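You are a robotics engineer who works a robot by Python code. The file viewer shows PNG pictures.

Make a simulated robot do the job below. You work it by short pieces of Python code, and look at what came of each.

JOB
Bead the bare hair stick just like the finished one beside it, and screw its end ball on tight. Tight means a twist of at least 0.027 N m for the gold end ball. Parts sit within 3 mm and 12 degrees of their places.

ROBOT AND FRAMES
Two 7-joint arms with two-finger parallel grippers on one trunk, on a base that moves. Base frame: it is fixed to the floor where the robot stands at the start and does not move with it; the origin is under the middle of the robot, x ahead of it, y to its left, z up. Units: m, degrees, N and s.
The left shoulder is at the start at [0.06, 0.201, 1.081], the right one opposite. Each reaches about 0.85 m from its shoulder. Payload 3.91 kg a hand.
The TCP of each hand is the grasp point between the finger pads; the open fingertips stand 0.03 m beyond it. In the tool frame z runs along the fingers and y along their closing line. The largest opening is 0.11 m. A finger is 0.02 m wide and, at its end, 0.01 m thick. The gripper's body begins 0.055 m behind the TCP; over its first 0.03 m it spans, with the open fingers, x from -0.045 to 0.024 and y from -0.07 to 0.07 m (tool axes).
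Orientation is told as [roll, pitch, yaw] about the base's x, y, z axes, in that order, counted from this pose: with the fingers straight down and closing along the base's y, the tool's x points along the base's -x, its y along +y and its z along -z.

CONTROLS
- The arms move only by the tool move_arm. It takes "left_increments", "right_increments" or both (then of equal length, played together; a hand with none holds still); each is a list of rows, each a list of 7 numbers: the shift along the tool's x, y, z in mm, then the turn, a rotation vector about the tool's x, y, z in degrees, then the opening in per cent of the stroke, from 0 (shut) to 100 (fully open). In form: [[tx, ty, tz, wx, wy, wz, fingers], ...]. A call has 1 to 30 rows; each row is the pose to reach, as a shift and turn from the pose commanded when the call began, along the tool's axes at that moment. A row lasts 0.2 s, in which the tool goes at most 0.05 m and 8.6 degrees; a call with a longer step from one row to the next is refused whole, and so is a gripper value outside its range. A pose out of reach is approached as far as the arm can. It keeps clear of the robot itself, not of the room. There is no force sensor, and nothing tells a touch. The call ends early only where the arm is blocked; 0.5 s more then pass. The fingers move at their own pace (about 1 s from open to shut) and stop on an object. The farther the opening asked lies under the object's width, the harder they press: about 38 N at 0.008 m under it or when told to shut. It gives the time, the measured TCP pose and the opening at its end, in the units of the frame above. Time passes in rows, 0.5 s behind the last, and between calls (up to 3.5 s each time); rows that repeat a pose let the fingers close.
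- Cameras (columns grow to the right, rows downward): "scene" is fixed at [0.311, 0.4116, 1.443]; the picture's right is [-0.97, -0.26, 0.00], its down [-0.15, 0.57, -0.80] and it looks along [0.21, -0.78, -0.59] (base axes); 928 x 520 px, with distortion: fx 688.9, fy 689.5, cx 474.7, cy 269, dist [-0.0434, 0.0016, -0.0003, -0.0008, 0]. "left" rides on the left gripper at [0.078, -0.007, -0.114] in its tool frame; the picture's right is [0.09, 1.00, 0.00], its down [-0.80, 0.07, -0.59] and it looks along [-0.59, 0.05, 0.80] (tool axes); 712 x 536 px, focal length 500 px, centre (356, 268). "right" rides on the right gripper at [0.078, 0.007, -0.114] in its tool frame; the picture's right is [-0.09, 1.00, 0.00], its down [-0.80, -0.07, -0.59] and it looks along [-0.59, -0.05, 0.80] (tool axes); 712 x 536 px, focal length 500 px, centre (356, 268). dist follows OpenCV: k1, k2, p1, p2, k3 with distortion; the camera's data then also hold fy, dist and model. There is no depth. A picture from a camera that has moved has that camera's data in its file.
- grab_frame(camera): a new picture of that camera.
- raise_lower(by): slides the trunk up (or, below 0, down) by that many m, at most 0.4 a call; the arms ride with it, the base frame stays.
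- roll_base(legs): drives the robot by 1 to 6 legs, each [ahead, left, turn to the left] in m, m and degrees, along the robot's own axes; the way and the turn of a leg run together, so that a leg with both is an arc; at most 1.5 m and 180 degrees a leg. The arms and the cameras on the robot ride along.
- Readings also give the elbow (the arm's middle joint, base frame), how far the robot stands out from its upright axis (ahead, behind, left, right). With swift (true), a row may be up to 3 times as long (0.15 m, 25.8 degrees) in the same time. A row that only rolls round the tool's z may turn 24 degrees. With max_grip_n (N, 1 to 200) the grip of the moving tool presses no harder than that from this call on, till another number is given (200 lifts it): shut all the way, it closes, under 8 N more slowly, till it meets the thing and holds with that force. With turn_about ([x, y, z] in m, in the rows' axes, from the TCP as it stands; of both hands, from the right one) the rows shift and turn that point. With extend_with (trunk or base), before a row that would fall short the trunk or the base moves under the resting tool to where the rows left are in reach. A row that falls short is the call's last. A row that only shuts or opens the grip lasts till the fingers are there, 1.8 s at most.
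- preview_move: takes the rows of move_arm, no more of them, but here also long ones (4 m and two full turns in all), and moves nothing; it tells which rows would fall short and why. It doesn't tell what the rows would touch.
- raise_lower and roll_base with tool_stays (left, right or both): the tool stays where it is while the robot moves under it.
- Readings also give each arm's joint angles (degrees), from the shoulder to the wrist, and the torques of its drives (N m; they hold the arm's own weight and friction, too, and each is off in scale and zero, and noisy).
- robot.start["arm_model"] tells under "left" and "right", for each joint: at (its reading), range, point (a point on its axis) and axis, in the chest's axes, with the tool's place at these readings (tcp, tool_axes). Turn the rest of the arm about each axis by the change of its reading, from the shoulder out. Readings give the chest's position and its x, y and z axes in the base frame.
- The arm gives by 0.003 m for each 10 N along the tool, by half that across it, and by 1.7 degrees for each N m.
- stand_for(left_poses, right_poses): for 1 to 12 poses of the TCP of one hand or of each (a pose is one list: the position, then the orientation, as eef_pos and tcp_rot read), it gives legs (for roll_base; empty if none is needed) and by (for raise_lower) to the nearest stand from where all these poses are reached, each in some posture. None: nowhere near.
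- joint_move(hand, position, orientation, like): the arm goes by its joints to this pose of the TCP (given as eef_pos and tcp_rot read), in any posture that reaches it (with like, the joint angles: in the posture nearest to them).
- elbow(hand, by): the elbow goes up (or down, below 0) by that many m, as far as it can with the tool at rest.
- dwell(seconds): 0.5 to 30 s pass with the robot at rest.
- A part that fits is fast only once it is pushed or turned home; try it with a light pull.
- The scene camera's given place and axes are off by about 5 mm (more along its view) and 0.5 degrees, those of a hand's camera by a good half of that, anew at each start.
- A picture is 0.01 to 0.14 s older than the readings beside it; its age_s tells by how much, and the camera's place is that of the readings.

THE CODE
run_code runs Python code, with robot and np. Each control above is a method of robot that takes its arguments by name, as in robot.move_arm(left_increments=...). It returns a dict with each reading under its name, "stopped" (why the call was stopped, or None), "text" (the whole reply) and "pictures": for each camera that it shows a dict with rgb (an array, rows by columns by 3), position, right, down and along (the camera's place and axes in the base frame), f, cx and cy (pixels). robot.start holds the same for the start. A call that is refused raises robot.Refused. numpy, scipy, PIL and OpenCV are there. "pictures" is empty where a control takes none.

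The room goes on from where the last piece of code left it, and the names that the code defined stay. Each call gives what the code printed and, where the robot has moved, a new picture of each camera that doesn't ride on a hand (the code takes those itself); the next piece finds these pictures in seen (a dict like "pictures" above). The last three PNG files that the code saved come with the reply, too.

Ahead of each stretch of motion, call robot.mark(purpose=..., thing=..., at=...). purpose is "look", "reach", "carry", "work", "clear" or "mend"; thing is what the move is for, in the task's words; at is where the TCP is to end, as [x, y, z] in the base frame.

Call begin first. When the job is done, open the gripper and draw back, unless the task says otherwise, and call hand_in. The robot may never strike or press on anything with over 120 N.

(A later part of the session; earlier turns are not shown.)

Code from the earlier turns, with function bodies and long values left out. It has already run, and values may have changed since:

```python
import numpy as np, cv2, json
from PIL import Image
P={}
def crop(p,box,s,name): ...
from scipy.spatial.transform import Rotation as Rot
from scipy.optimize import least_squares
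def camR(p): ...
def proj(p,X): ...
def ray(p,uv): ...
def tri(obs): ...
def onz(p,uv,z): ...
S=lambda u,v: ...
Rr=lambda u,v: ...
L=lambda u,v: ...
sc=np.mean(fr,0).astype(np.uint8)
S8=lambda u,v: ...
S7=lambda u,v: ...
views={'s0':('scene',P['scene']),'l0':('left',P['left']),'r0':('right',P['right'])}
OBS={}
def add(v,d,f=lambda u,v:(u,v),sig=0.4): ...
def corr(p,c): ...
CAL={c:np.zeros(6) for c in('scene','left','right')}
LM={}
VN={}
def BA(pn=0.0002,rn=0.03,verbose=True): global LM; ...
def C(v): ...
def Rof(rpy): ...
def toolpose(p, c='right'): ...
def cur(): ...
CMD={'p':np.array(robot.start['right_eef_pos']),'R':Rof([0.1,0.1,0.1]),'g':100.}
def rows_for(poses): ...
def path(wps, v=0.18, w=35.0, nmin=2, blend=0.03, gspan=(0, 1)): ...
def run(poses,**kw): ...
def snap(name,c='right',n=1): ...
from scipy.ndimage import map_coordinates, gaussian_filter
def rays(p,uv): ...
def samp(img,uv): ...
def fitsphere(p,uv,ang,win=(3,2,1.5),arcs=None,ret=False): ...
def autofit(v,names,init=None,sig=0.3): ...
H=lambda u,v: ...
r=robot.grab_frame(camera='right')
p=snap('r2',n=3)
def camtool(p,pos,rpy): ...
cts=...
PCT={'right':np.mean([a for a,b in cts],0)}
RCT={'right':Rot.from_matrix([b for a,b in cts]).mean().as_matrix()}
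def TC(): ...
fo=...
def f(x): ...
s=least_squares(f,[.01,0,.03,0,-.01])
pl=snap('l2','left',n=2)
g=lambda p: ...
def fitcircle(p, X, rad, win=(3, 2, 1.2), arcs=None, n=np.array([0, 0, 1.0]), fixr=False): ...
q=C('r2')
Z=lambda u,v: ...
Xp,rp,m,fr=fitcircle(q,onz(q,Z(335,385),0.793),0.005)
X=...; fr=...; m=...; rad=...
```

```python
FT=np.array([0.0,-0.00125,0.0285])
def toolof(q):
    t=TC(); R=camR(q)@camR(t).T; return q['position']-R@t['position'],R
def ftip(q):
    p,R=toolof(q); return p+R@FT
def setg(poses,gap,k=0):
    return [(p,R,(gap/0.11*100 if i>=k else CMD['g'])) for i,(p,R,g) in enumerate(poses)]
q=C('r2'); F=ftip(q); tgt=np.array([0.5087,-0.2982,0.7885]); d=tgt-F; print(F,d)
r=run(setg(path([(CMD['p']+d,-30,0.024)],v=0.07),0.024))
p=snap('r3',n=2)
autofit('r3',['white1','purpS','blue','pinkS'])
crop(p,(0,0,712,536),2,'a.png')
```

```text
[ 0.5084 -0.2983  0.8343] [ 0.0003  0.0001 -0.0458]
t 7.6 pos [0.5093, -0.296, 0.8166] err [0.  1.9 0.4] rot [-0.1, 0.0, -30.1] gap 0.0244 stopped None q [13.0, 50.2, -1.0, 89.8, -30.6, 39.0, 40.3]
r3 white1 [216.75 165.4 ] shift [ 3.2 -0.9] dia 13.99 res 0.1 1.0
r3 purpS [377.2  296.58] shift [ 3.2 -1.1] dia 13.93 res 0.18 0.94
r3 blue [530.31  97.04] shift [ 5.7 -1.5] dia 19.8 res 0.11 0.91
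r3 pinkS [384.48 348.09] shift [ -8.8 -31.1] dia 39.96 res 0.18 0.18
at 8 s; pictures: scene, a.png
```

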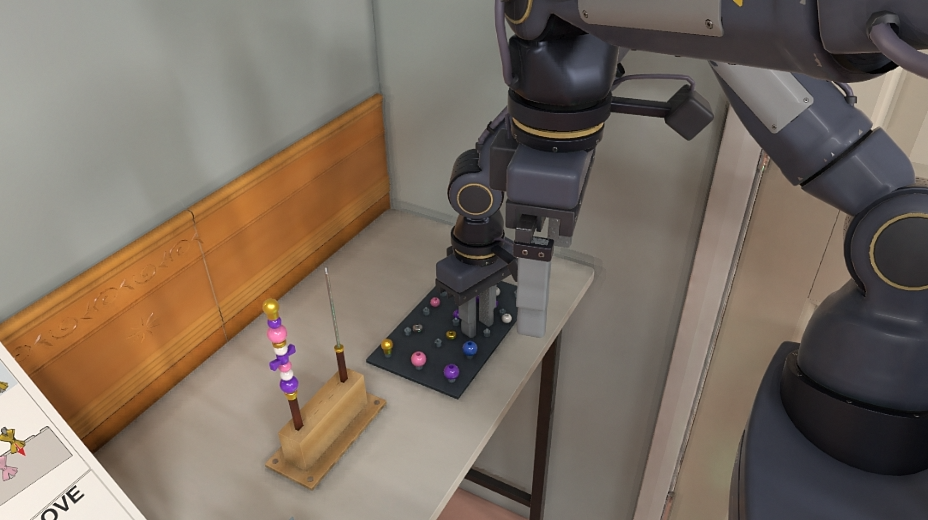

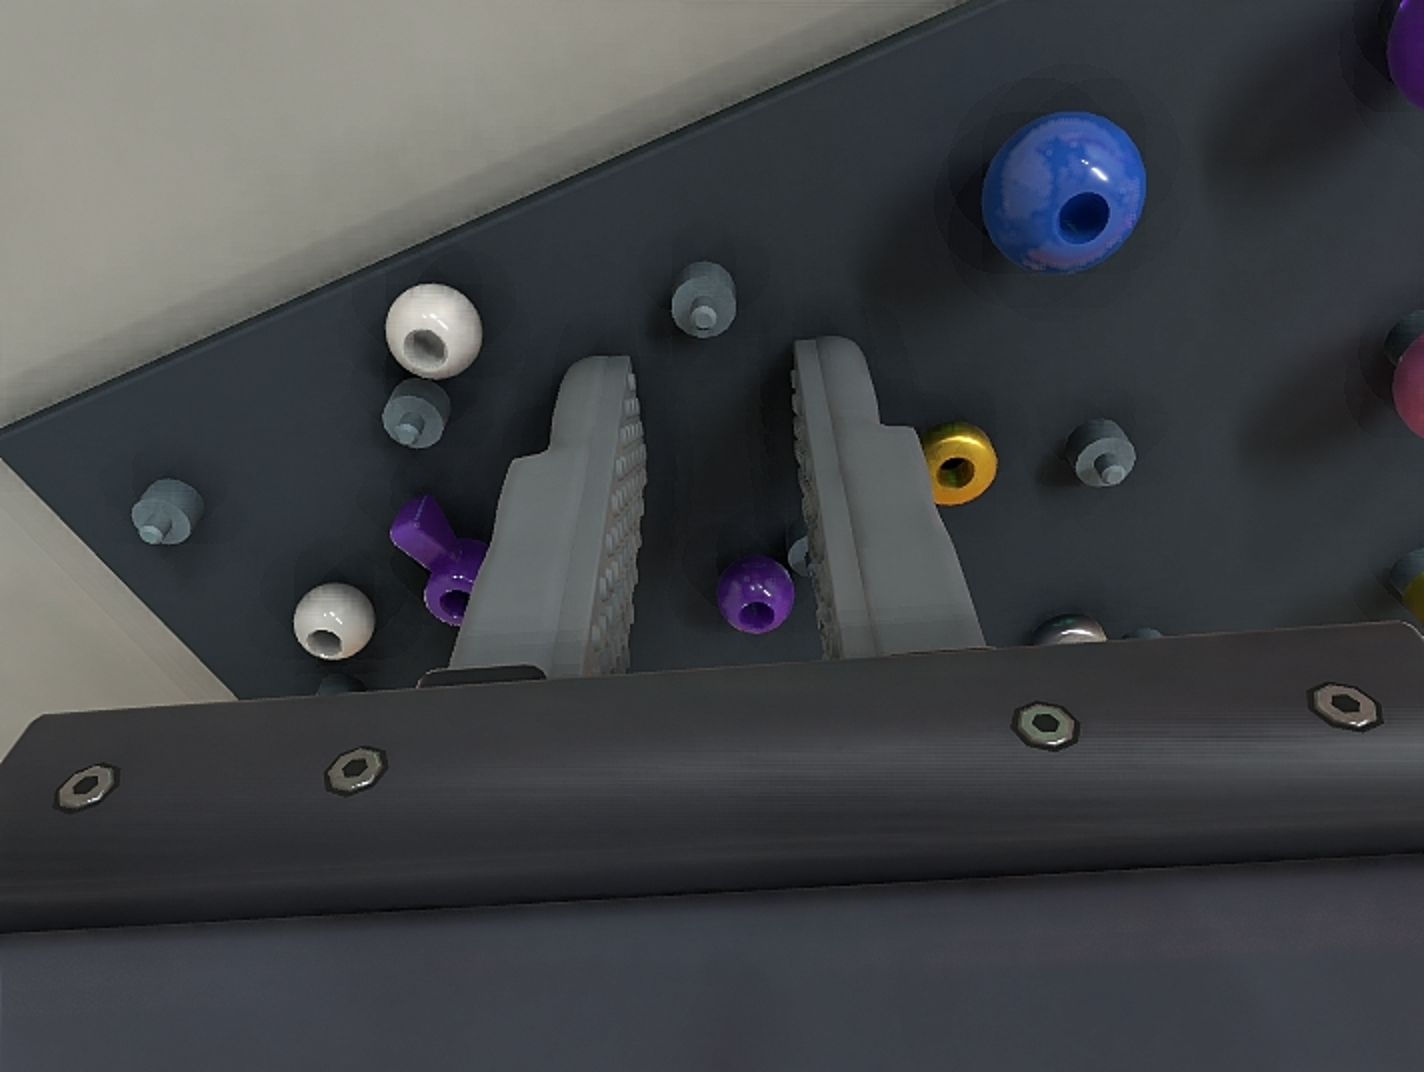

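```python
del OBS[('r3','pinkS')]
s1=snap('s3','scene',n=4)
autofit('r3',['white2'],{'white2':H(334,621)})
for v in ('r2','r1'):
    X,rad,m,fr=fitcircle(C(v),[0.4919,-0.2891,0.793],0.0048); OBS[(v,'pegB')]=(proj(C(v),X),0.3)
q=C('r3'); X,rad,m,fr=fitcircle(q,onz(q,H(703,305),.793),0.0048); OBS[('r3','pegB')]=(proj(q,X),0.3)
for v,u in(('r1',H(1016,242)),('r2',H(1033,337)),('r3',H(1105,459))):
    q=C(v); X,rad,m,fr=fitcircle(q,onz(q,u,.793),0.0048); print(v,X,rad,m,fr); OBS[(v,'pegA')]=(proj(q,X),0.3)
BA(pn=0.0005,rn=0.07)
q=C('r3'); print('ftip',ftip(q))
X,rad,m,fr=fitcircle(q,onz(q,H(956,472),LM['pegB'][2]),0.003); print('spacer now',X,rad*2e3,m,fr)
print('scene',onz(C('s3'),(451,335),0.7905))
a=crop(sc,(360,260,530,400),5,'t.png'); b=crop(s1,(360,260,530,400),5,'t.png')
im=Image.new('RGB',(1700,700)); im.paste(a,(0,0)); im.paste(b,(850,0)); im.save('a.png')
```

```text
r3 white2 [166.88 310.14] shift [ 2.3 -0.5] dia 13.92 res 0.1 1.0
r1 [ 0.5515 -0.2512  0.793 ] 0.004720318377781807 0.1888909929595965 1.0
r2 [ 0.5516 -0.2512  0.793 ] 0.004748702735382509 0.13202518736147206 0.9722222222222222
r3 [ 0.5523 -0.25    0.793 ] 0.004757462107093828 0.1929415908315894 0.9305555555555556
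scene [-3.0187  2.8291 -0.7908] [-0.2179 -0.429  -0.2094] sd [3.15 2.96 3.48] [0.18 0.18 0.21]
left [-0.2243 -0.6735 -1.1355] [-0.1537  0.1166  0.0951] sd [1.61 1.62 2.15] [0.18 0.17 0.17]
right [-0.7472  0.3265 -0.8258] [ 0.1446 -0.0995  0.1867] sd [1.49 1.53 1.96] [0.12 0.12 0.17]
white1 [ 0.4723 -0.324   0.793 ] [1.51 1.46 2.13]
white2 [ 0.5028 -0.3793  0.7935] [1.53 1.45 2.15]
gold1 [ 0.5091 -0.2982  0.7902] [1.54 1.47 2.23]
gold2 [ 0.5617 -0.3981  0.7902] [1.66 1.48 2.37]
blue [ 0.5032 -0.2404  0.8027] [1.51 1.45 2.17]
purpS [ 0.5419 -0.3131  0.7936] [1.54 1.45 2.19]
pinkS [ 0.5826 -0.3312  0.7935] [1.59 1.46 2.24]
green [ 0.5428 -0.3647  0.7935] [1.58 1.45 2.26]
silver [ 0.5902 -0.2732  0.7899] [1.64 1.48 2.34]
ball [ 0.6121 -0.2133  0.8057] [1.62 1.48 2.28]
pinkB [ 0.5632 -0.2024  0.8018] [1.56 1.46 2.25]
purpB [ 0.5143 -0.1916  0.8024] [1.54 1.46 2.23]
matA [ 0.5839 -0.4341  0.7861] [1.73 1.49 2.42]
matB [ 0.6379 -0.1971  0.7861] [1.71 1.5  2.38]
matC [ 0.4982 -0.1654  0.785 ] [1.58 1.5  2.36]
collar [ 0.6259 -0.1118  0.8866] [1.9  1.56 2.38]
scr1 [ 0.5951 -0.1297  0.7848] [1.8  1.64 2.59]
scr2 [ 0.6247 -0.0006  0.7848] [1.95 1.76 2.7 ]
pegB [ 0.4925 -0.289   0.7932] [1.54 1.46 2.27]
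pegA [ 0.5517 -0.2513  0.7937] [1.63 1.45 2.29]
s0 rms 0.13 {} 
l0 rms 0.24 {} (array([-0.01, -0.04, -0.03]), array([-0.012,  0.009,  0.007]))
r0 rms 0.11 {} (array([-0.11, -0.05,  0.08]), array([ 0.023, -0.033, -0.017]))
r1 rms 0.14 {} (array([0.33, 0.25, 0.04]), array([-0.012,  0.029,  0.019]))
r2 rms 0.21 {} (array([ 0.31, -0.23, -0.43]), array([0.024, 0.002, 0.03 ]))
r3 rms 0.1 {} (array([-0.64,  0.05,  0.27]), array([-0.025, -0.006, -0.017]))
ftip [ 0.5082 -0.2975  0.7888]
spacer now [ 0.5399 -0.2721  0.7932] 6.081451551866468 0.19256297694885954 0.9722222222222222
scene [ 0.5388 -0.27    0.7905]
at 8 s; pictures: t.png, a.png
```

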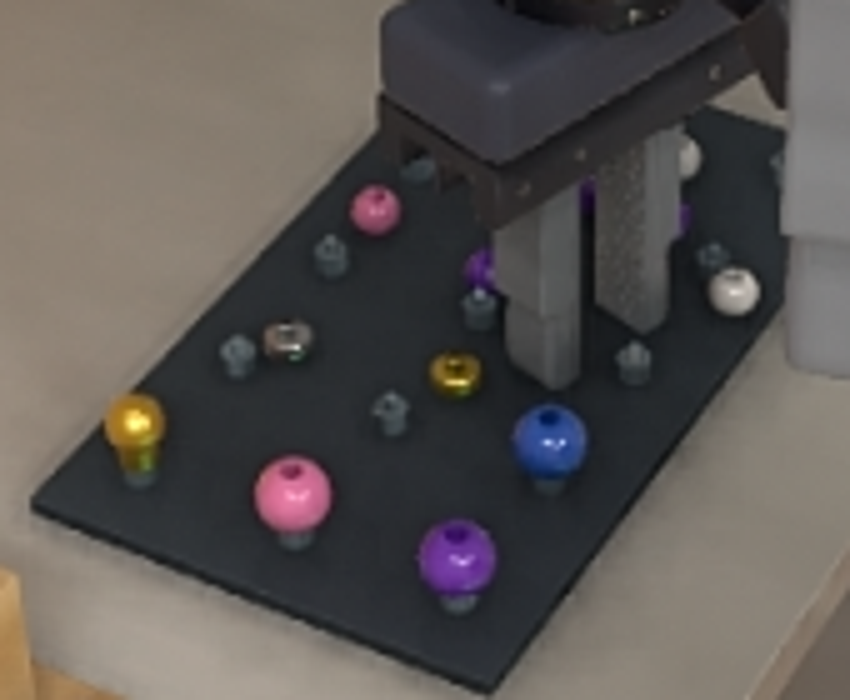

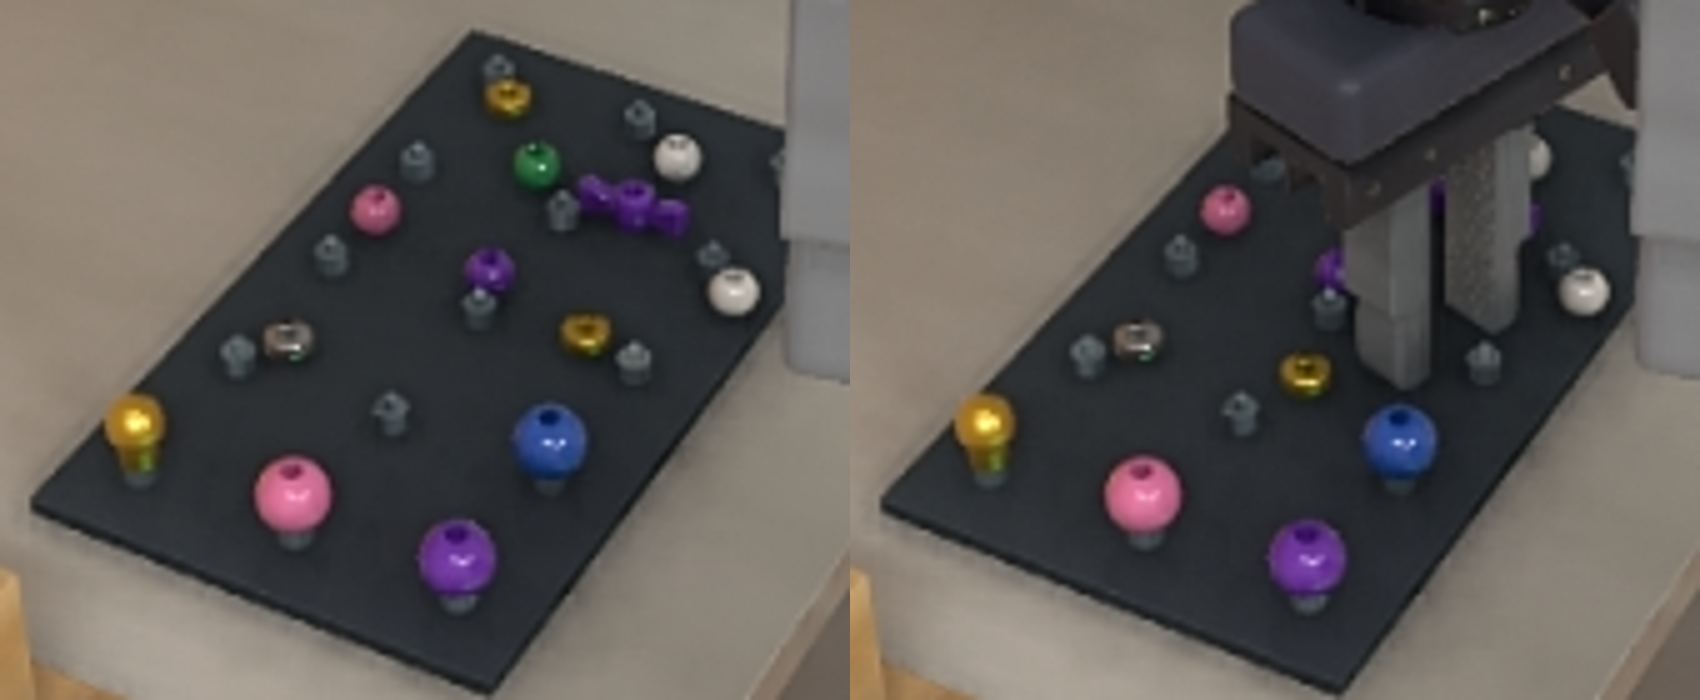

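```python
cts.append(camtool(views['r3'][1],[0.5093,-0.296,0.8166],[-.1,0,-30.1])); print(cts[-1][0])
PCT['right']=np.array([0.078,0.007,-0.114]); RCT['right']=Rot.from_matrix([b for a,b in cts]).mean().as_matrix()
def fingres(c):
    R=RCT['right']; t=corr(dict(position=PCT['right'],right=R[:,0],down=R[:,1],along=R[:,2],f=500.4,cx=356.,cy=268.),c); r=[]
    for k,l in fo.items():
        s=-1 if k[0]=='L' else 1
        for g,uv in l: r+=list((proj(t,[0.0098 if k[1]=='n' else -0.0098,s*(g/2+0.00077),0.0297])-uv)/(1.0 if k[1]=='n' else 2.5))
    return np.array(r)
def BA(pn=0.0005,rn=0.07,verbose=True,show=None):
    cnt={}
    for (v,k) in OBS: cnt[k]=cnt.get(k,0)+1
    names=[k for k in cnt if cnt[k]>=2]
    vs=[v for v in views if views[v][0]!='scene' and any(vv==v for vv,k in OBS)]
    X0=[LM[k] if k in LM else tri([(C(v),OBS[(v,kk)][0]) for v,kk in OBS if kk==k])[0] for k in names]
    cams=['scene','left','right']
    x0=np.concatenate([CAL[c] for c in cams]+[VN.get(v,np.zeros(6)) for v in vs]+X0)
    pr={'scene':np.r_[.004,.004,.007,np.radians([.4]*3)],'left':np.r_[.002,.002,.003,np.radians([.25]*3)]}; pr['right']=pr['left']
    byv={v:[k for vv,k in OBS if vv==v and k in names] for v in views}
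    def res(x,det=False):
        r=[fingres(x[12:18])];X=x[18+6*len(vs):].reshape(-1,3);D={}
        for i,c in enumerate(cams): r.append(x[6*i:6*i+6]/pr[c])
        for v,(c,p) in views.items():
            if not byv[v]: continue
            cc=x[6*cams.index(c):][:6].copy()
            if v in vs:
                n=x[18+6*vs.index(v):][:6]; cc+=n; r.append(n/np.r_[[pn]*3,np.radians([rn]*3)])
            q=corr(p,cc); e=np.atleast_2d(proj(q,X[[names.index(k) for k in byv[v]]]))-np.array([OBS[(v,k)][0] for k in byv[v]])
            D[v]=dict(zip(byv[v],e)); r.append((e/np.array([OBS[(v,k)][1] for k in byv[v]])[:,None]).ravel())
        return D if det else np.concatenate(r)
    s=least_squares(res,x0,x_scale=1e-3,loss='soft_l1',f_scale=2)
    for i,c in enumerate(cams): CAL[c]=s.x[6*i:6*i+6]
    for i,v in enumerate(vs): VN[v]=s.x[18+6*i:][:6]
    LM.update(dict(zip(names,s.x[18+6*len(vs):].reshape(-1,3))))
    cov=np.linalg.inv(s.jac.T@s.jac); sd=np.sqrt(np.diag(cov))
    if verbose:
        for i,c in enumerate(cams): print(c,CAL[c][:3]*1e3,np.degrees(CAL[c][3:]),'sd',np.round(sd[6*i:6*i+3]*1e3,2),np.round(np.degrees(sd[6*i+3:6*i+6]),2))
        for i,k in enumerate(names):
            if show is None or k in show: print(k,LM[k],np.round(sd[18+6*len(vs)+3*i:][:3]*1e3,2))
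        for v,d in res(s.x,True).items():
            e=np.array(list(d.values())); print(v,'rms',np.sqrt((e**2).mean()).round(2),{k:np.round(x,1) for k,x in d.items() if np.abs(x).max()>1}, (np.round(VN[v][:3]*1e3,2),np.round(np.degrees(VN[v][3:]),3)) if v in VN else '')
BA(); print(np.round(fingres(CAL['right']),1))
FT=np.array([0,0,0.03])
q=C('r3'); print('ftip',ftip(q),'cmd',CMD['p'])
zp=LM['pegB'][2]
G1,rad,m,fr=fitcircle(q,onz(q,H(956,472),zp),0.003); print('spacer',G1)
q=C('r1')
pegs=np.array([fitcircle(q,onz(q,H(*u),zp),0.0048)[0] for u in[(535,229),(680,185),(834,138),(590,362),(725,323),(867,284),(1016,242),(637,477),(763,442),(895,407)]]+[onz(C('r2'),H(1078,522),zp)]); print(pegs)
bowX=fitcircle(q,onz(q,H(682,289),zp+0.006),0.003)[0]; print('bow',bowX)
crop(views['r1'][1],(315,105,375,175),14,'a.png')
```

```text
[ 0.0775  0.0056 -0.1144]
scene [-3.2492  3.1485 -0.6   ] [-0.2592 -0.4129 -0.1957] sd [2.97 2.87 3.27] [0.16 0.17 0.19]
left [-0.2053 -0.9762 -0.4906] [-0.135   0.1349  0.1354] sd [1.42 1.48 1.58] [0.17 0.16 0.14]
right [-0.7104 -0.454   0.0614] [ 0.1556 -0.0983  0.2242] sd [0.35 0.34 0.47] [0.11 0.11 0.12]
white1 [ 0.4722 -0.3239  0.7918] [0.45 0.46 0.84]
white2 [ 0.5027 -0.3792  0.7923] [0.51 0.53 0.82]
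gold1 [ 0.509 -0.298  0.789] [0.55 0.48 1.01]
gold2 [ 0.5616 -0.3981  0.7889] [0.78 0.67 1.2 ]
blue [ 0.5032 -0.2402  0.8015] [0.5  0.42 0.87]
purpS [ 0.5419 -0.313   0.7924] [0.57 0.47 0.88]
pinkS [ 0.5825 -0.3311  0.7923] [0.66 0.53 0.93]
green [ 0.5427 -0.3646  0.7922] [0.63 0.54 1.01]
silver [ 0.5902 -0.2731  0.7887] [0.8  0.54 1.1 ]
ball [ 0.6122 -0.2132  0.8045] [0.78 0.53 0.98]
pinkB [ 0.5633 -0.2023  0.8006] [0.67 0.5  0.97]
purpB [ 0.5143 -0.1915  0.8012] [0.59 0.5  0.99]
matA [ 0.5838 -0.434   0.7848] [0.87 0.75 1.25]
matB [ 0.6379 -0.197   0.7849] [0.9  0.6  1.09]
matC [ 0.4982 -0.1652  0.7838] [0.67 0.57 1.17]
collar [ 0.626  -0.1117  0.8856] [1.31 0.92 1.48]
scr1 [ 0.5952 -0.1295  0.7837] [1.11 0.92 1.69]
scr2 [ 0.6248 -0.0003  0.7837] [1.34 1.09 1.87]
pegB [ 0.4924 -0.2889  0.792 ] [0.53 0.45 1.13]
pegA [ 0.5517 -0.2512  0.7925] [0.75 0.45 1.13]
s0 rms 0.13 {} 
l0 rms 0.24 {} (array([-0.01, -0.06, -0.01]), array([-0.01,  0.01,  0.01]))
r0 rms 0.11 {} (array([-0.11, -0.03,  0.07]), array([ 0.02 , -0.033, -0.016]))
r1 rms 0.14 {} (array([0.31, 0.26, 0.03]), array([-0.013,  0.028,  0.018]))
r2 rms 0.21 {} (array([ 0.31, -0.23, -0.43]), array([0.025, 0.002, 0.028]))
r3 rms 0.09 {} (array([-0.62,  0.04,  0.26]), array([-0.024, -0.005, -0.018]))
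[-0.1 -0.   0.4 -0.3 -0.4 -0.3  0.2  0.4 -0.3 -0.1  0.   0.4  0.1  0.4  0.2  0.1 -0.1 -0.2  0.1 -0.4]
ftip [ 0.5088 -0.298   0.7868] cmd [ 0.5093 -0.2979  0.8162]
spacer [ 0.5398 -0.272   0.792 ]
[[ 0.4704 -0.3862  0.792 ]
 [ 0.4813 -0.3375  0.792 ]
 [ 0.4923 -0.2889  0.792 ]
 [ 0.5191 -0.3972  0.792 ]
 [ 0.53   -0.3485  0.792 ]
 [ 0.541  -0.2998  0.792 ]
 [ 0.5519 -0.2511  0.792 ]
 [ 0.5677 -0.4082  0.792 ]
 [ 0.5786 -0.3595  0.792 ]
 [ 0.5896 -0.3107  0.792 ]
 [ 0.5994 -0.2619  0.792 ]]
bow [ 0.5098 -0.3535  0.798 ]
at 8 s; pictures: a.png
```

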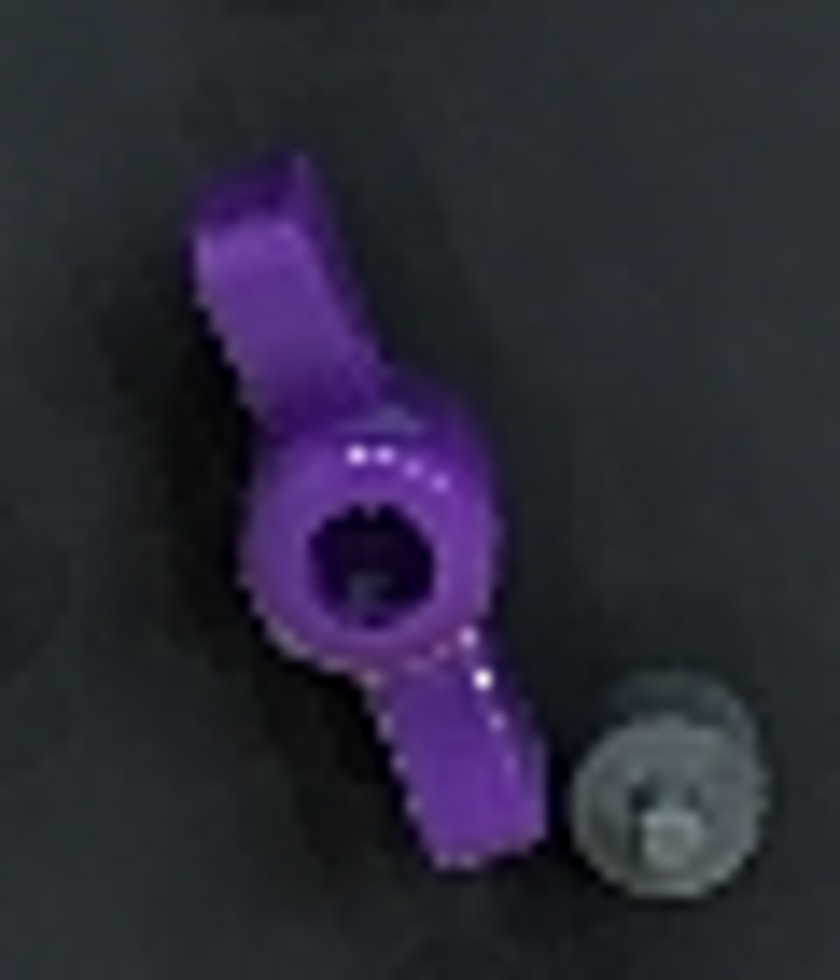

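```python
ZM=0.7858
LM['spacer1']=np.array([G1[0],G1[1],0.7888]); LM['bow']=np.array([bowX[0],bowX[1],0.792])
q=C('r1'); W=lambda u,v:(315+u/14-.5,105+v/14-.5)
w1=onz(q,W(247,232),0.797); w2=onz(q,W(492,855),0.797); bowaz=np.degrees(np.arctan2(*(w2-w1)[1::-1])); print(w1,w2,bowaz,np.linalg.norm(w2-w1))
onmat={'spacer1':.007,'gold2':.007,'white1':.007,'white2':.007,'purpS':.007,'pinkS':.007,'green':.007,'silver':.007,'blue':.01,'pinkB':.01,'purpB':.01,'ball':.008,'bow':.0065}
def clear(k,yaw,gap,off=0,gone=(),th=0.0115):
    c,s=np.cos(np.radians(yaw)),np.sin(np.radians(yaw)); X=LM[k][:2]+off*np.array([c,s])
    ob=[(p[:2],.005) for p in pegs]+[(LM[n][:2],r) for n,r in onmat.items() if n!=k and n not in gone]
    if k!='bow' and 'bow' not in gone: ob+=[(w1[:2]+(w2-w1)[:2]*t,.004) for t in np.linspace(.05,.95,8)]
    m=1
    for o,r in ob:
        a=(o-X)@[c,s]; b=abs((o-X)@[-s,c]); lo=onmat[k]
        m=min(m,np.hypot(max(abs(a)-.0105,0),max(lo-b,b-(gap/2+th),0))-r)
    return m*1e3
gone=[]
for k in['spacer1','purpB','white1','pinkS','bow','white2','gold2','pinkB','purpS','ball']:
    gap=2*onmat[k]+.009
    print(k,' '.join(f'{y}:{clear(k,y,gap,gone=gone):.1f}' for y in range(-130,31,10))); gone.append(k)
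```

```text
[ 0.4934 -0.3504  0.797 ] [ 0.5259 -0.3561  0.797 ] -9.94067642497858 0.03302191020727399
spacer1 -130:5.1 -120:8.0 -110:8.5 -100:7.2 -90:5.4 -80:3.0 -70:-0.0 -60:-3.5 -50:-5.0 -40:-4.2 -30:-3.9 -20:-4.3 -10:-5.0 0:-3.4 10:-0.4 20:-1.5 30:-2.1
purpB -130:12.4 -120:12.3 -110:13.7 -100:14.1 -90:12.9 -80:12.1 -70:13.1 -60:15.8 -50:14.1 -40:12.2 -30:12.2 -20:13.6 -10:13.9 0:12.7 10:12.0 20:13.1 30:15.8
white1 -130:-5.0 -120:-5.0 -110:-5.0 -100:-3.6 -90:-1.9 -80:-0.5 -70:1.3 -60:3.3 -50:2.7 -40:0.7 -30:-0.8 -20:-2.3 -10:-4.2 0:-5.0 10:-5.0 20:-5.0 30:-5.0
pinkS -130:4.6 -120:6.1 -110:7.9 -100:6.4 -90:4.9 -80:3.3 -70:1.2 -60:-1.4 -50:-4.4 -40:-5.0 -30:-5.0 -20:-5.0 -10:-5.0 0:-5.0 10:-5.0 20:-1.9 30:0.8
bow -130:1.3 -120:-1.1 -110:-3.9 -100:-5.0 -90:-5.0 -80:-5.0 -70:-5.0 -60:-5.0 -50:-5.0 -40:-5.1 -30:-3.7 -20:-2.9 -10:-2.9 0:-3.8 10:-5.1 20:-2.0 30:1.5
white2 -130:-3.9 -120:-4.8 -110:-4.2 -100:-0.6 -90:2.5 -80:5.0 -70:4.8 -60:3.5 -50:2.9 -40:5.2 -30:7.7 -20:6.1 -10:3.8 0:0.9 10:-2.5 20:-5.0 30:-4.2
gold2 -130:-5.0 -120:-5.0 -110:-5.0 -100:-5.0 -90:-4.1 -80:-2.2 -70:-0.1 -60:1.9 -50:0.3 -40:-1.8 -30:-3.7 -20:-5.0 -10:-5.0 0:-5.0 10:-5.0 20:-5.0 30:-5.0
pinkB -130:14.4 -120:14.3 -110:15.7 -100:16.1 -90:14.9 -80:14.1 -70:15.1 -60:17.8 -50:19.1 -40:17.3 -30:17.3 -20:18.8 -10:19.0 0:17.8 10:17.1 20:18.2 30:19.6
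purpS -130:-5.0 -120:-4.5 -110:-2.7 -100:-0.5 -90:1.7 -80:1.2 -70:-1.0 -60:-3.2 -50:-4.8 -40:-5.0 -30:-5.0 -20:-5.0 -10:-5.0 0:-5.0 10:-5.0 20:-5.0 30:-5.0
ball -130:30.0 -120:33.0 -110:34.7 -100:34.8 -90:33.1 -80:30.2 -70:26.2 -60:22.7 -50:20.2 -40:19.1 -30:19.7 -20:21.1 -10:21.1 0:19.8 10:19.1 20:20.1 30:22.5
at 8 s; pictures: none, as the robot has not moved
```

```python
OFF=ftip(C('r3'))-CMD['p']; print(OFF)
def cp(F): return np.array(F)-OFF   # command position for a fingertip place
X=LM['spacer1']
robot.mark(purpose='mend',thing='gold spacer',at=[float(X[0]),float(X[1]),0.817])
ps=path([(CMD['p']+[0,0,0.026],-33,0.024),(cp([X[0],X[1],0.815]),-100,0.024),(cp([X[0],X[1],0.7885]),-100,0.024)],v=0.08,w=36,blend=0.008)
print(len(ps)); r=run(ps)
p=snap('r4',n=2); crop(p,(0,0,712,536),2,'a.png'); print(ftip(C('r4')))
```

```text
[-0.0005 -0.0001 -0.0294]
17
t 11.3 pos [0.5399, -0.2723, 0.8185] err [-0.4 -0.4  0.6] rot [0.2, 0.0, -100.2] gap 0.0244 stopped None q [-0.1, 54.9, -16.0, 83.5, -10.7, 39.7, 99.4]
[ 0.5396 -0.2729  0.7879]
at 11 s; pictures: scene, a.png
```

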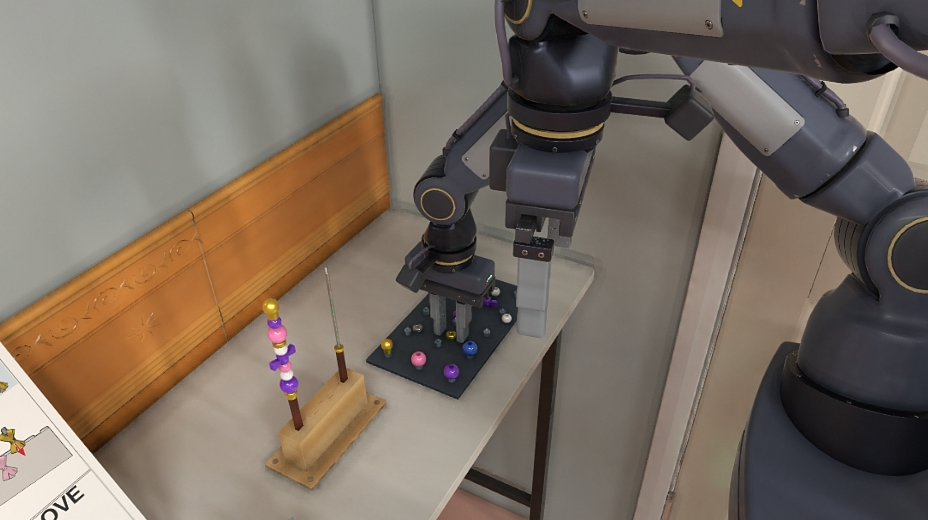

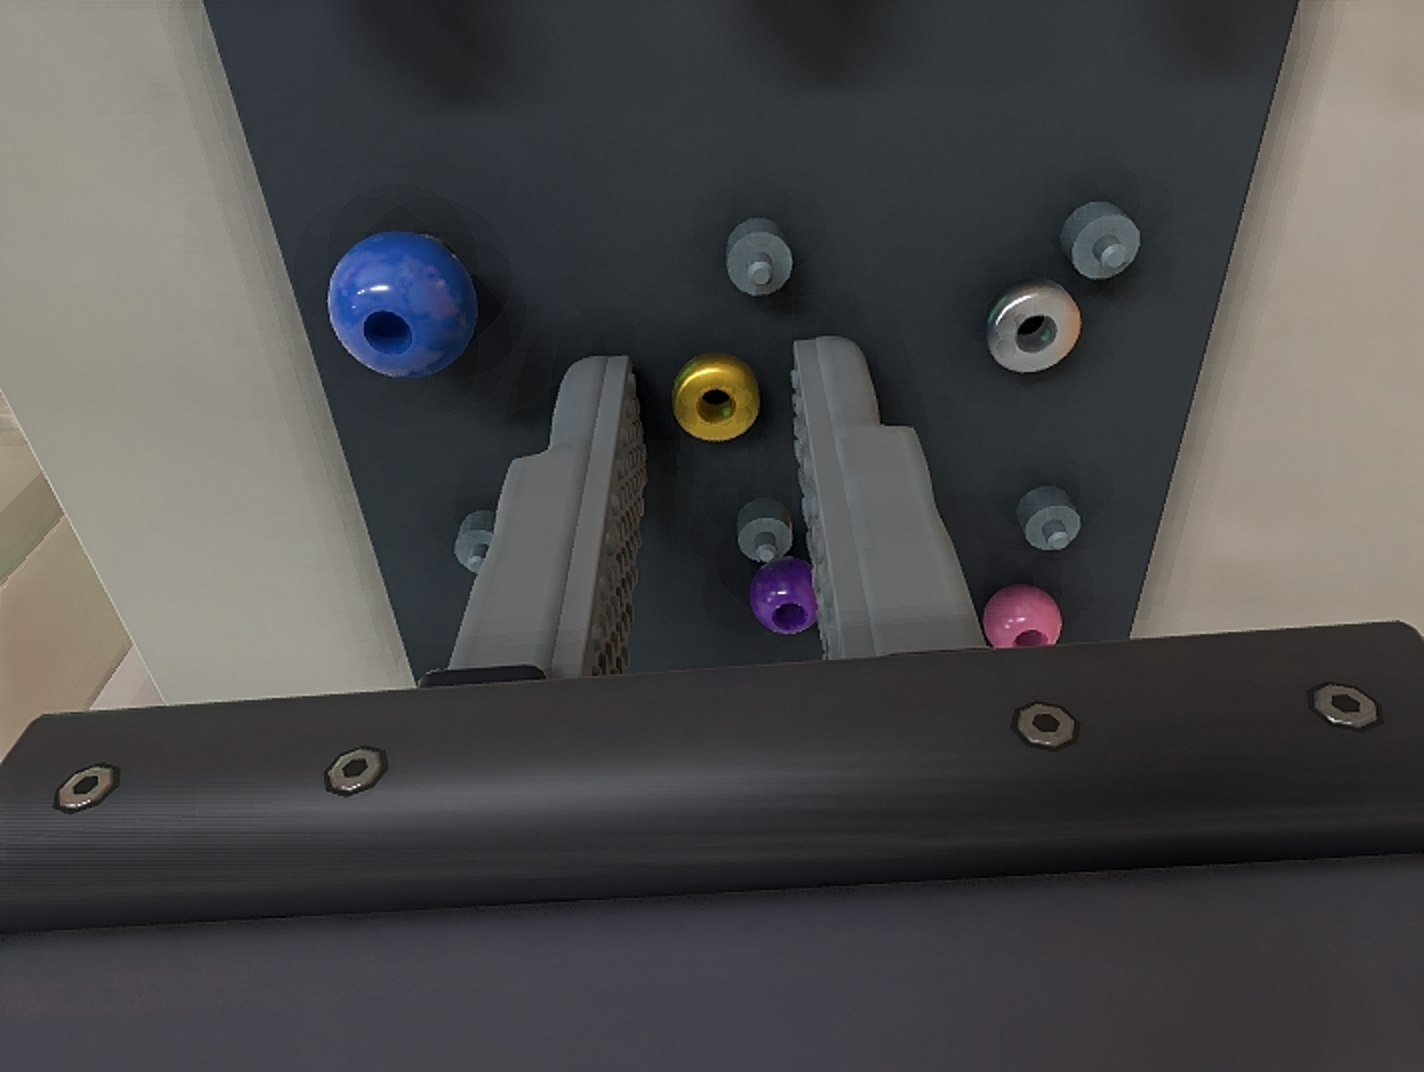

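```python
for i,X in enumerate(pegs): LM[f'p{i}']=X.copy()
for (v,k) in list(OBS):
    if k in('pegA','pegB'): del OBS[(v,k)]
def pegfit(v,idx,win=(4,2,1.2)):
    q=C(v)
    for i in idx:
        k=f'p{i}'; X,rad,m,fr=fitcircle(q,LM[k],0.00475,win=win)
        good=abs(rad-.00475)<.00025 and m<.3 and fr>.8
        if good: OBS[(v,k)]=(proj(q,X),0.3)
        else: print(v,k,'bad',(X-LM[k])*1e3,rad*2e3,m,fr)
pegfit('r1',range(10),(2,1.5,1)); pegfit('r2',[0,1,2,3,6,8,10],(2,1.5,1)); pegfit('r3',[0,1,2,6],(2,1.5,1)); pegfit('r4',[5,6,9,10],(3,2,1.2))
autofit('r4',['blue'])
BA(show=['blue','p6','p5','collar'])
q=C('r4'); print('ftip',ftip(q))
X,rad,m,fr=fitcircle(q,onz(q,H(716,408),LM['p6'][2]),0.003); pt,Rt=toolof(q); print(X,rad*2e3,m,fr,'in tool',Rt.T@(X-pt))
```

```text
r4 blue [201.65 152.42] shift [ 1.4 -2.9] dia 19.72 res 0.11 0.98
scene [-3.5847  3.6484 -1.641 ] [-0.2499 -0.3995 -0.1928] sd [2.96 2.86 3.12] [0.16 0.17 0.19]
left [ 0.2096 -0.9222 -0.6604] [-0.1238  0.1344  0.1407] sd [1.37 1.48 1.57] [0.16 0.16 0.14]
right [-0.7145 -0.3825  0.1033] [ 0.1825 -0.0951  0.2188] sd [0.35 0.32 0.45] [0.1  0.11 0.12]
blue [ 0.5034 -0.2401  0.8007] [0.36 0.36 0.65]
collar [ 0.6263 -0.1114  0.8851] [1.22 0.86 1.44]
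p5 [ 0.541  -0.2998  0.7916] [0.39 0.44 0.76]
p6 [ 0.552  -0.2511  0.7917] [0.4  0.38 0.73]
s0 rms 0.14 {} 
l0 rms 0.24 {} (array([ 0.01, -0.06, -0.02]), array([-0.009,  0.01 ,  0.011]))
r0 rms 0.11 {} (array([-0.16, -0.02,  0.05]), array([ 0.015, -0.039, -0.016]))
r1 rms 0.13 {} (array([0.32, 0.26, 0.12]), array([-0.01 ,  0.03 ,  0.017]))
r2 rms 0.19 {} (array([ 0.37, -0.36, -0.27]), array([ 0.037, -0.002,  0.041]))
r3 rms 0.09 {} (array([-0.57, -0.16,  0.48]), array([-0.013, -0.002, -0.027]))
r4 rms 0.03 {} (array([-0.  ,  0.38, -0.35]), array([-0.02 ,  0.007, -0.003]))
ftip [ 0.5396 -0.273   0.7884]
[ 0.5397 -0.2719  0.7917] 6.141997443451919 0.2073107372562003 0.875 in tool [ 0.0011 -0.0001  0.0267]
at 11 s; pictures: none, as the robot has not moved
```

```python
OFF=ftip(C('r4'))-CMD['p']; print(OFF)
def pintip():
    d=ray(C('s0'),S7(532,88)); o=C('s0')['position']; t=(LM['collar'][:2]-o[:2])@d[:2]/(d[:2]@d[:2]); return o+t*d
print(pintip())
robot.mark(purpose='reach',thing='gold spacer',at=[0.540,-0.272,0.817])
p1=CMD['p']+[0,0.0005,-0.0012]
r=run([(p1,CMD['R'],CMD['g']),(p1,CMD['R'],0)],max_grip_n=12)
p=snap('r4b'); crop(p,(276,140,436,260),6,'b.png')
assert 0.010<r['right_finger_gap']<0.016
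robot.mark(purpose='carry',thing='gold spacer',at=[0.626,-0.111,1.01])
r=run(path([(CMD['p']+[0,0,0.05],-100,0),(cp([0.548,-0.235,0.97]),-100,0),(cp([0.585,-0.13,1.045]),-100,0)],v=0.17,blend=0.04))
p=snap('r5',n=3); crop(p,(0,0,712,536),2,'a.png')
```

```text
[-0.0007 -0.0011 -0.0295]
[ 0.626  -0.1116  1.0033]
t 12.8 pos [0.54, -0.2713, 0.8186] err [-0.3  0.1  1.9] rot [0.0, 0.1, -100.1] gap 0.0129 stopped None q [-0.1, 55.1, -15.9, 83.2, -10.6, 40.0, 99.3]
t 16.4 pos [0.5857, -0.1288, 1.0761] err [-0.   0.1  1.6] rot [0.0, 0.1, -100.1] gap 0.0129 stopped None q [-21.7, 45.4, -14.3, 59.1, -9.6, 80.3, 113.3]
at 16 s; pictures: scene, b.png, a.png
```

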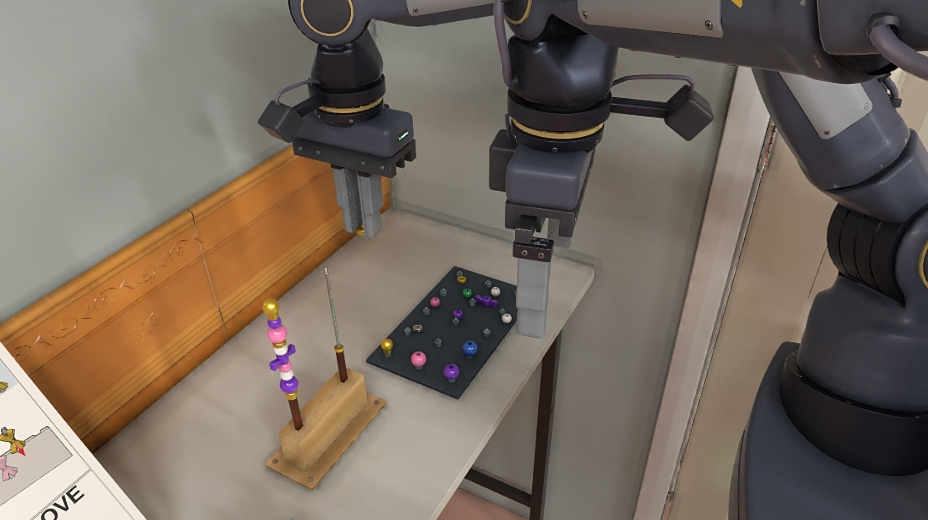

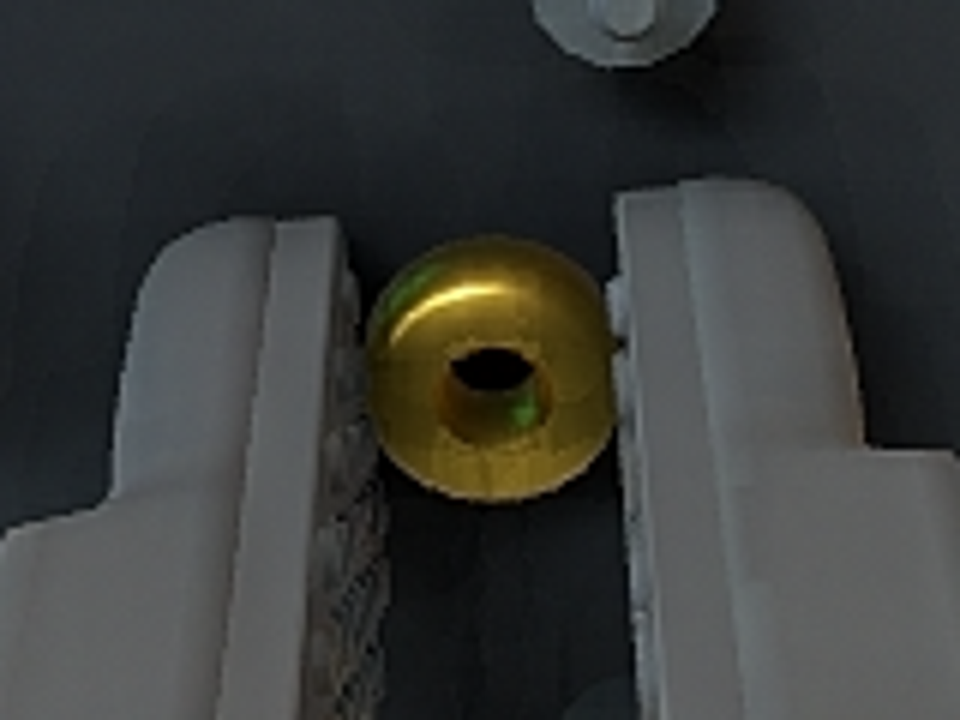

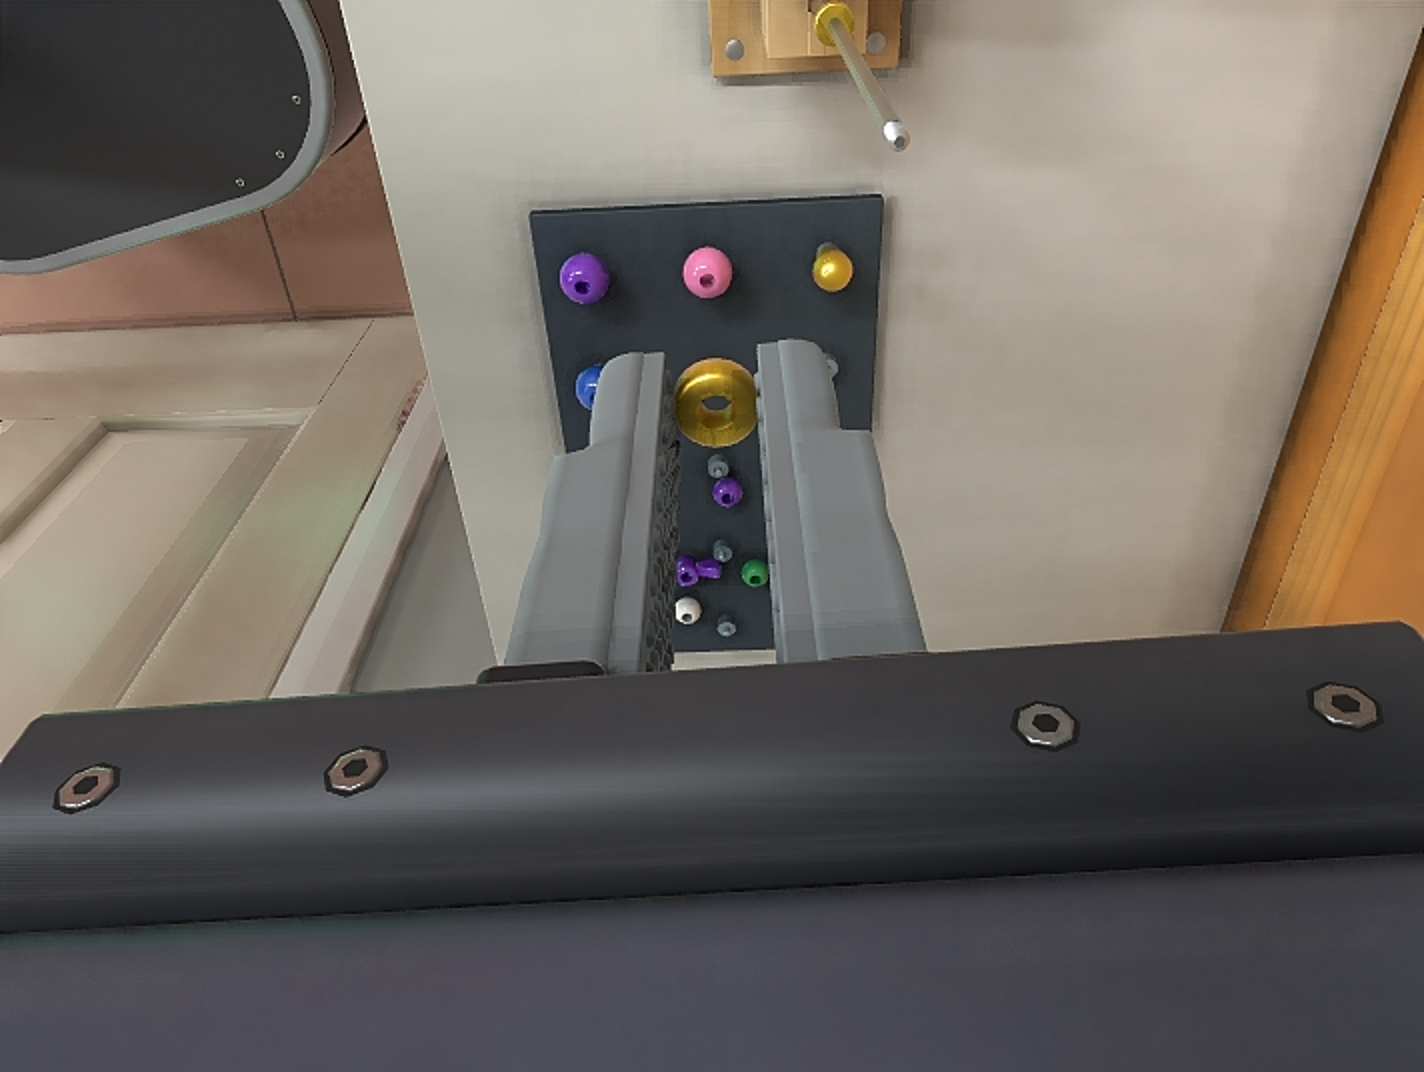

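```python
crop(views['r5'][1],(345,0,475,90),12,'a.png')
s5=snap('s5','scene',n=6)
crop(s5,(305,215,395,295),14,'b.png')
crop(views['r5'][1],(320,160,400,240),12,'c.png')
```

```text
at 16 s; pictures: a.png, b.png, c.png
```

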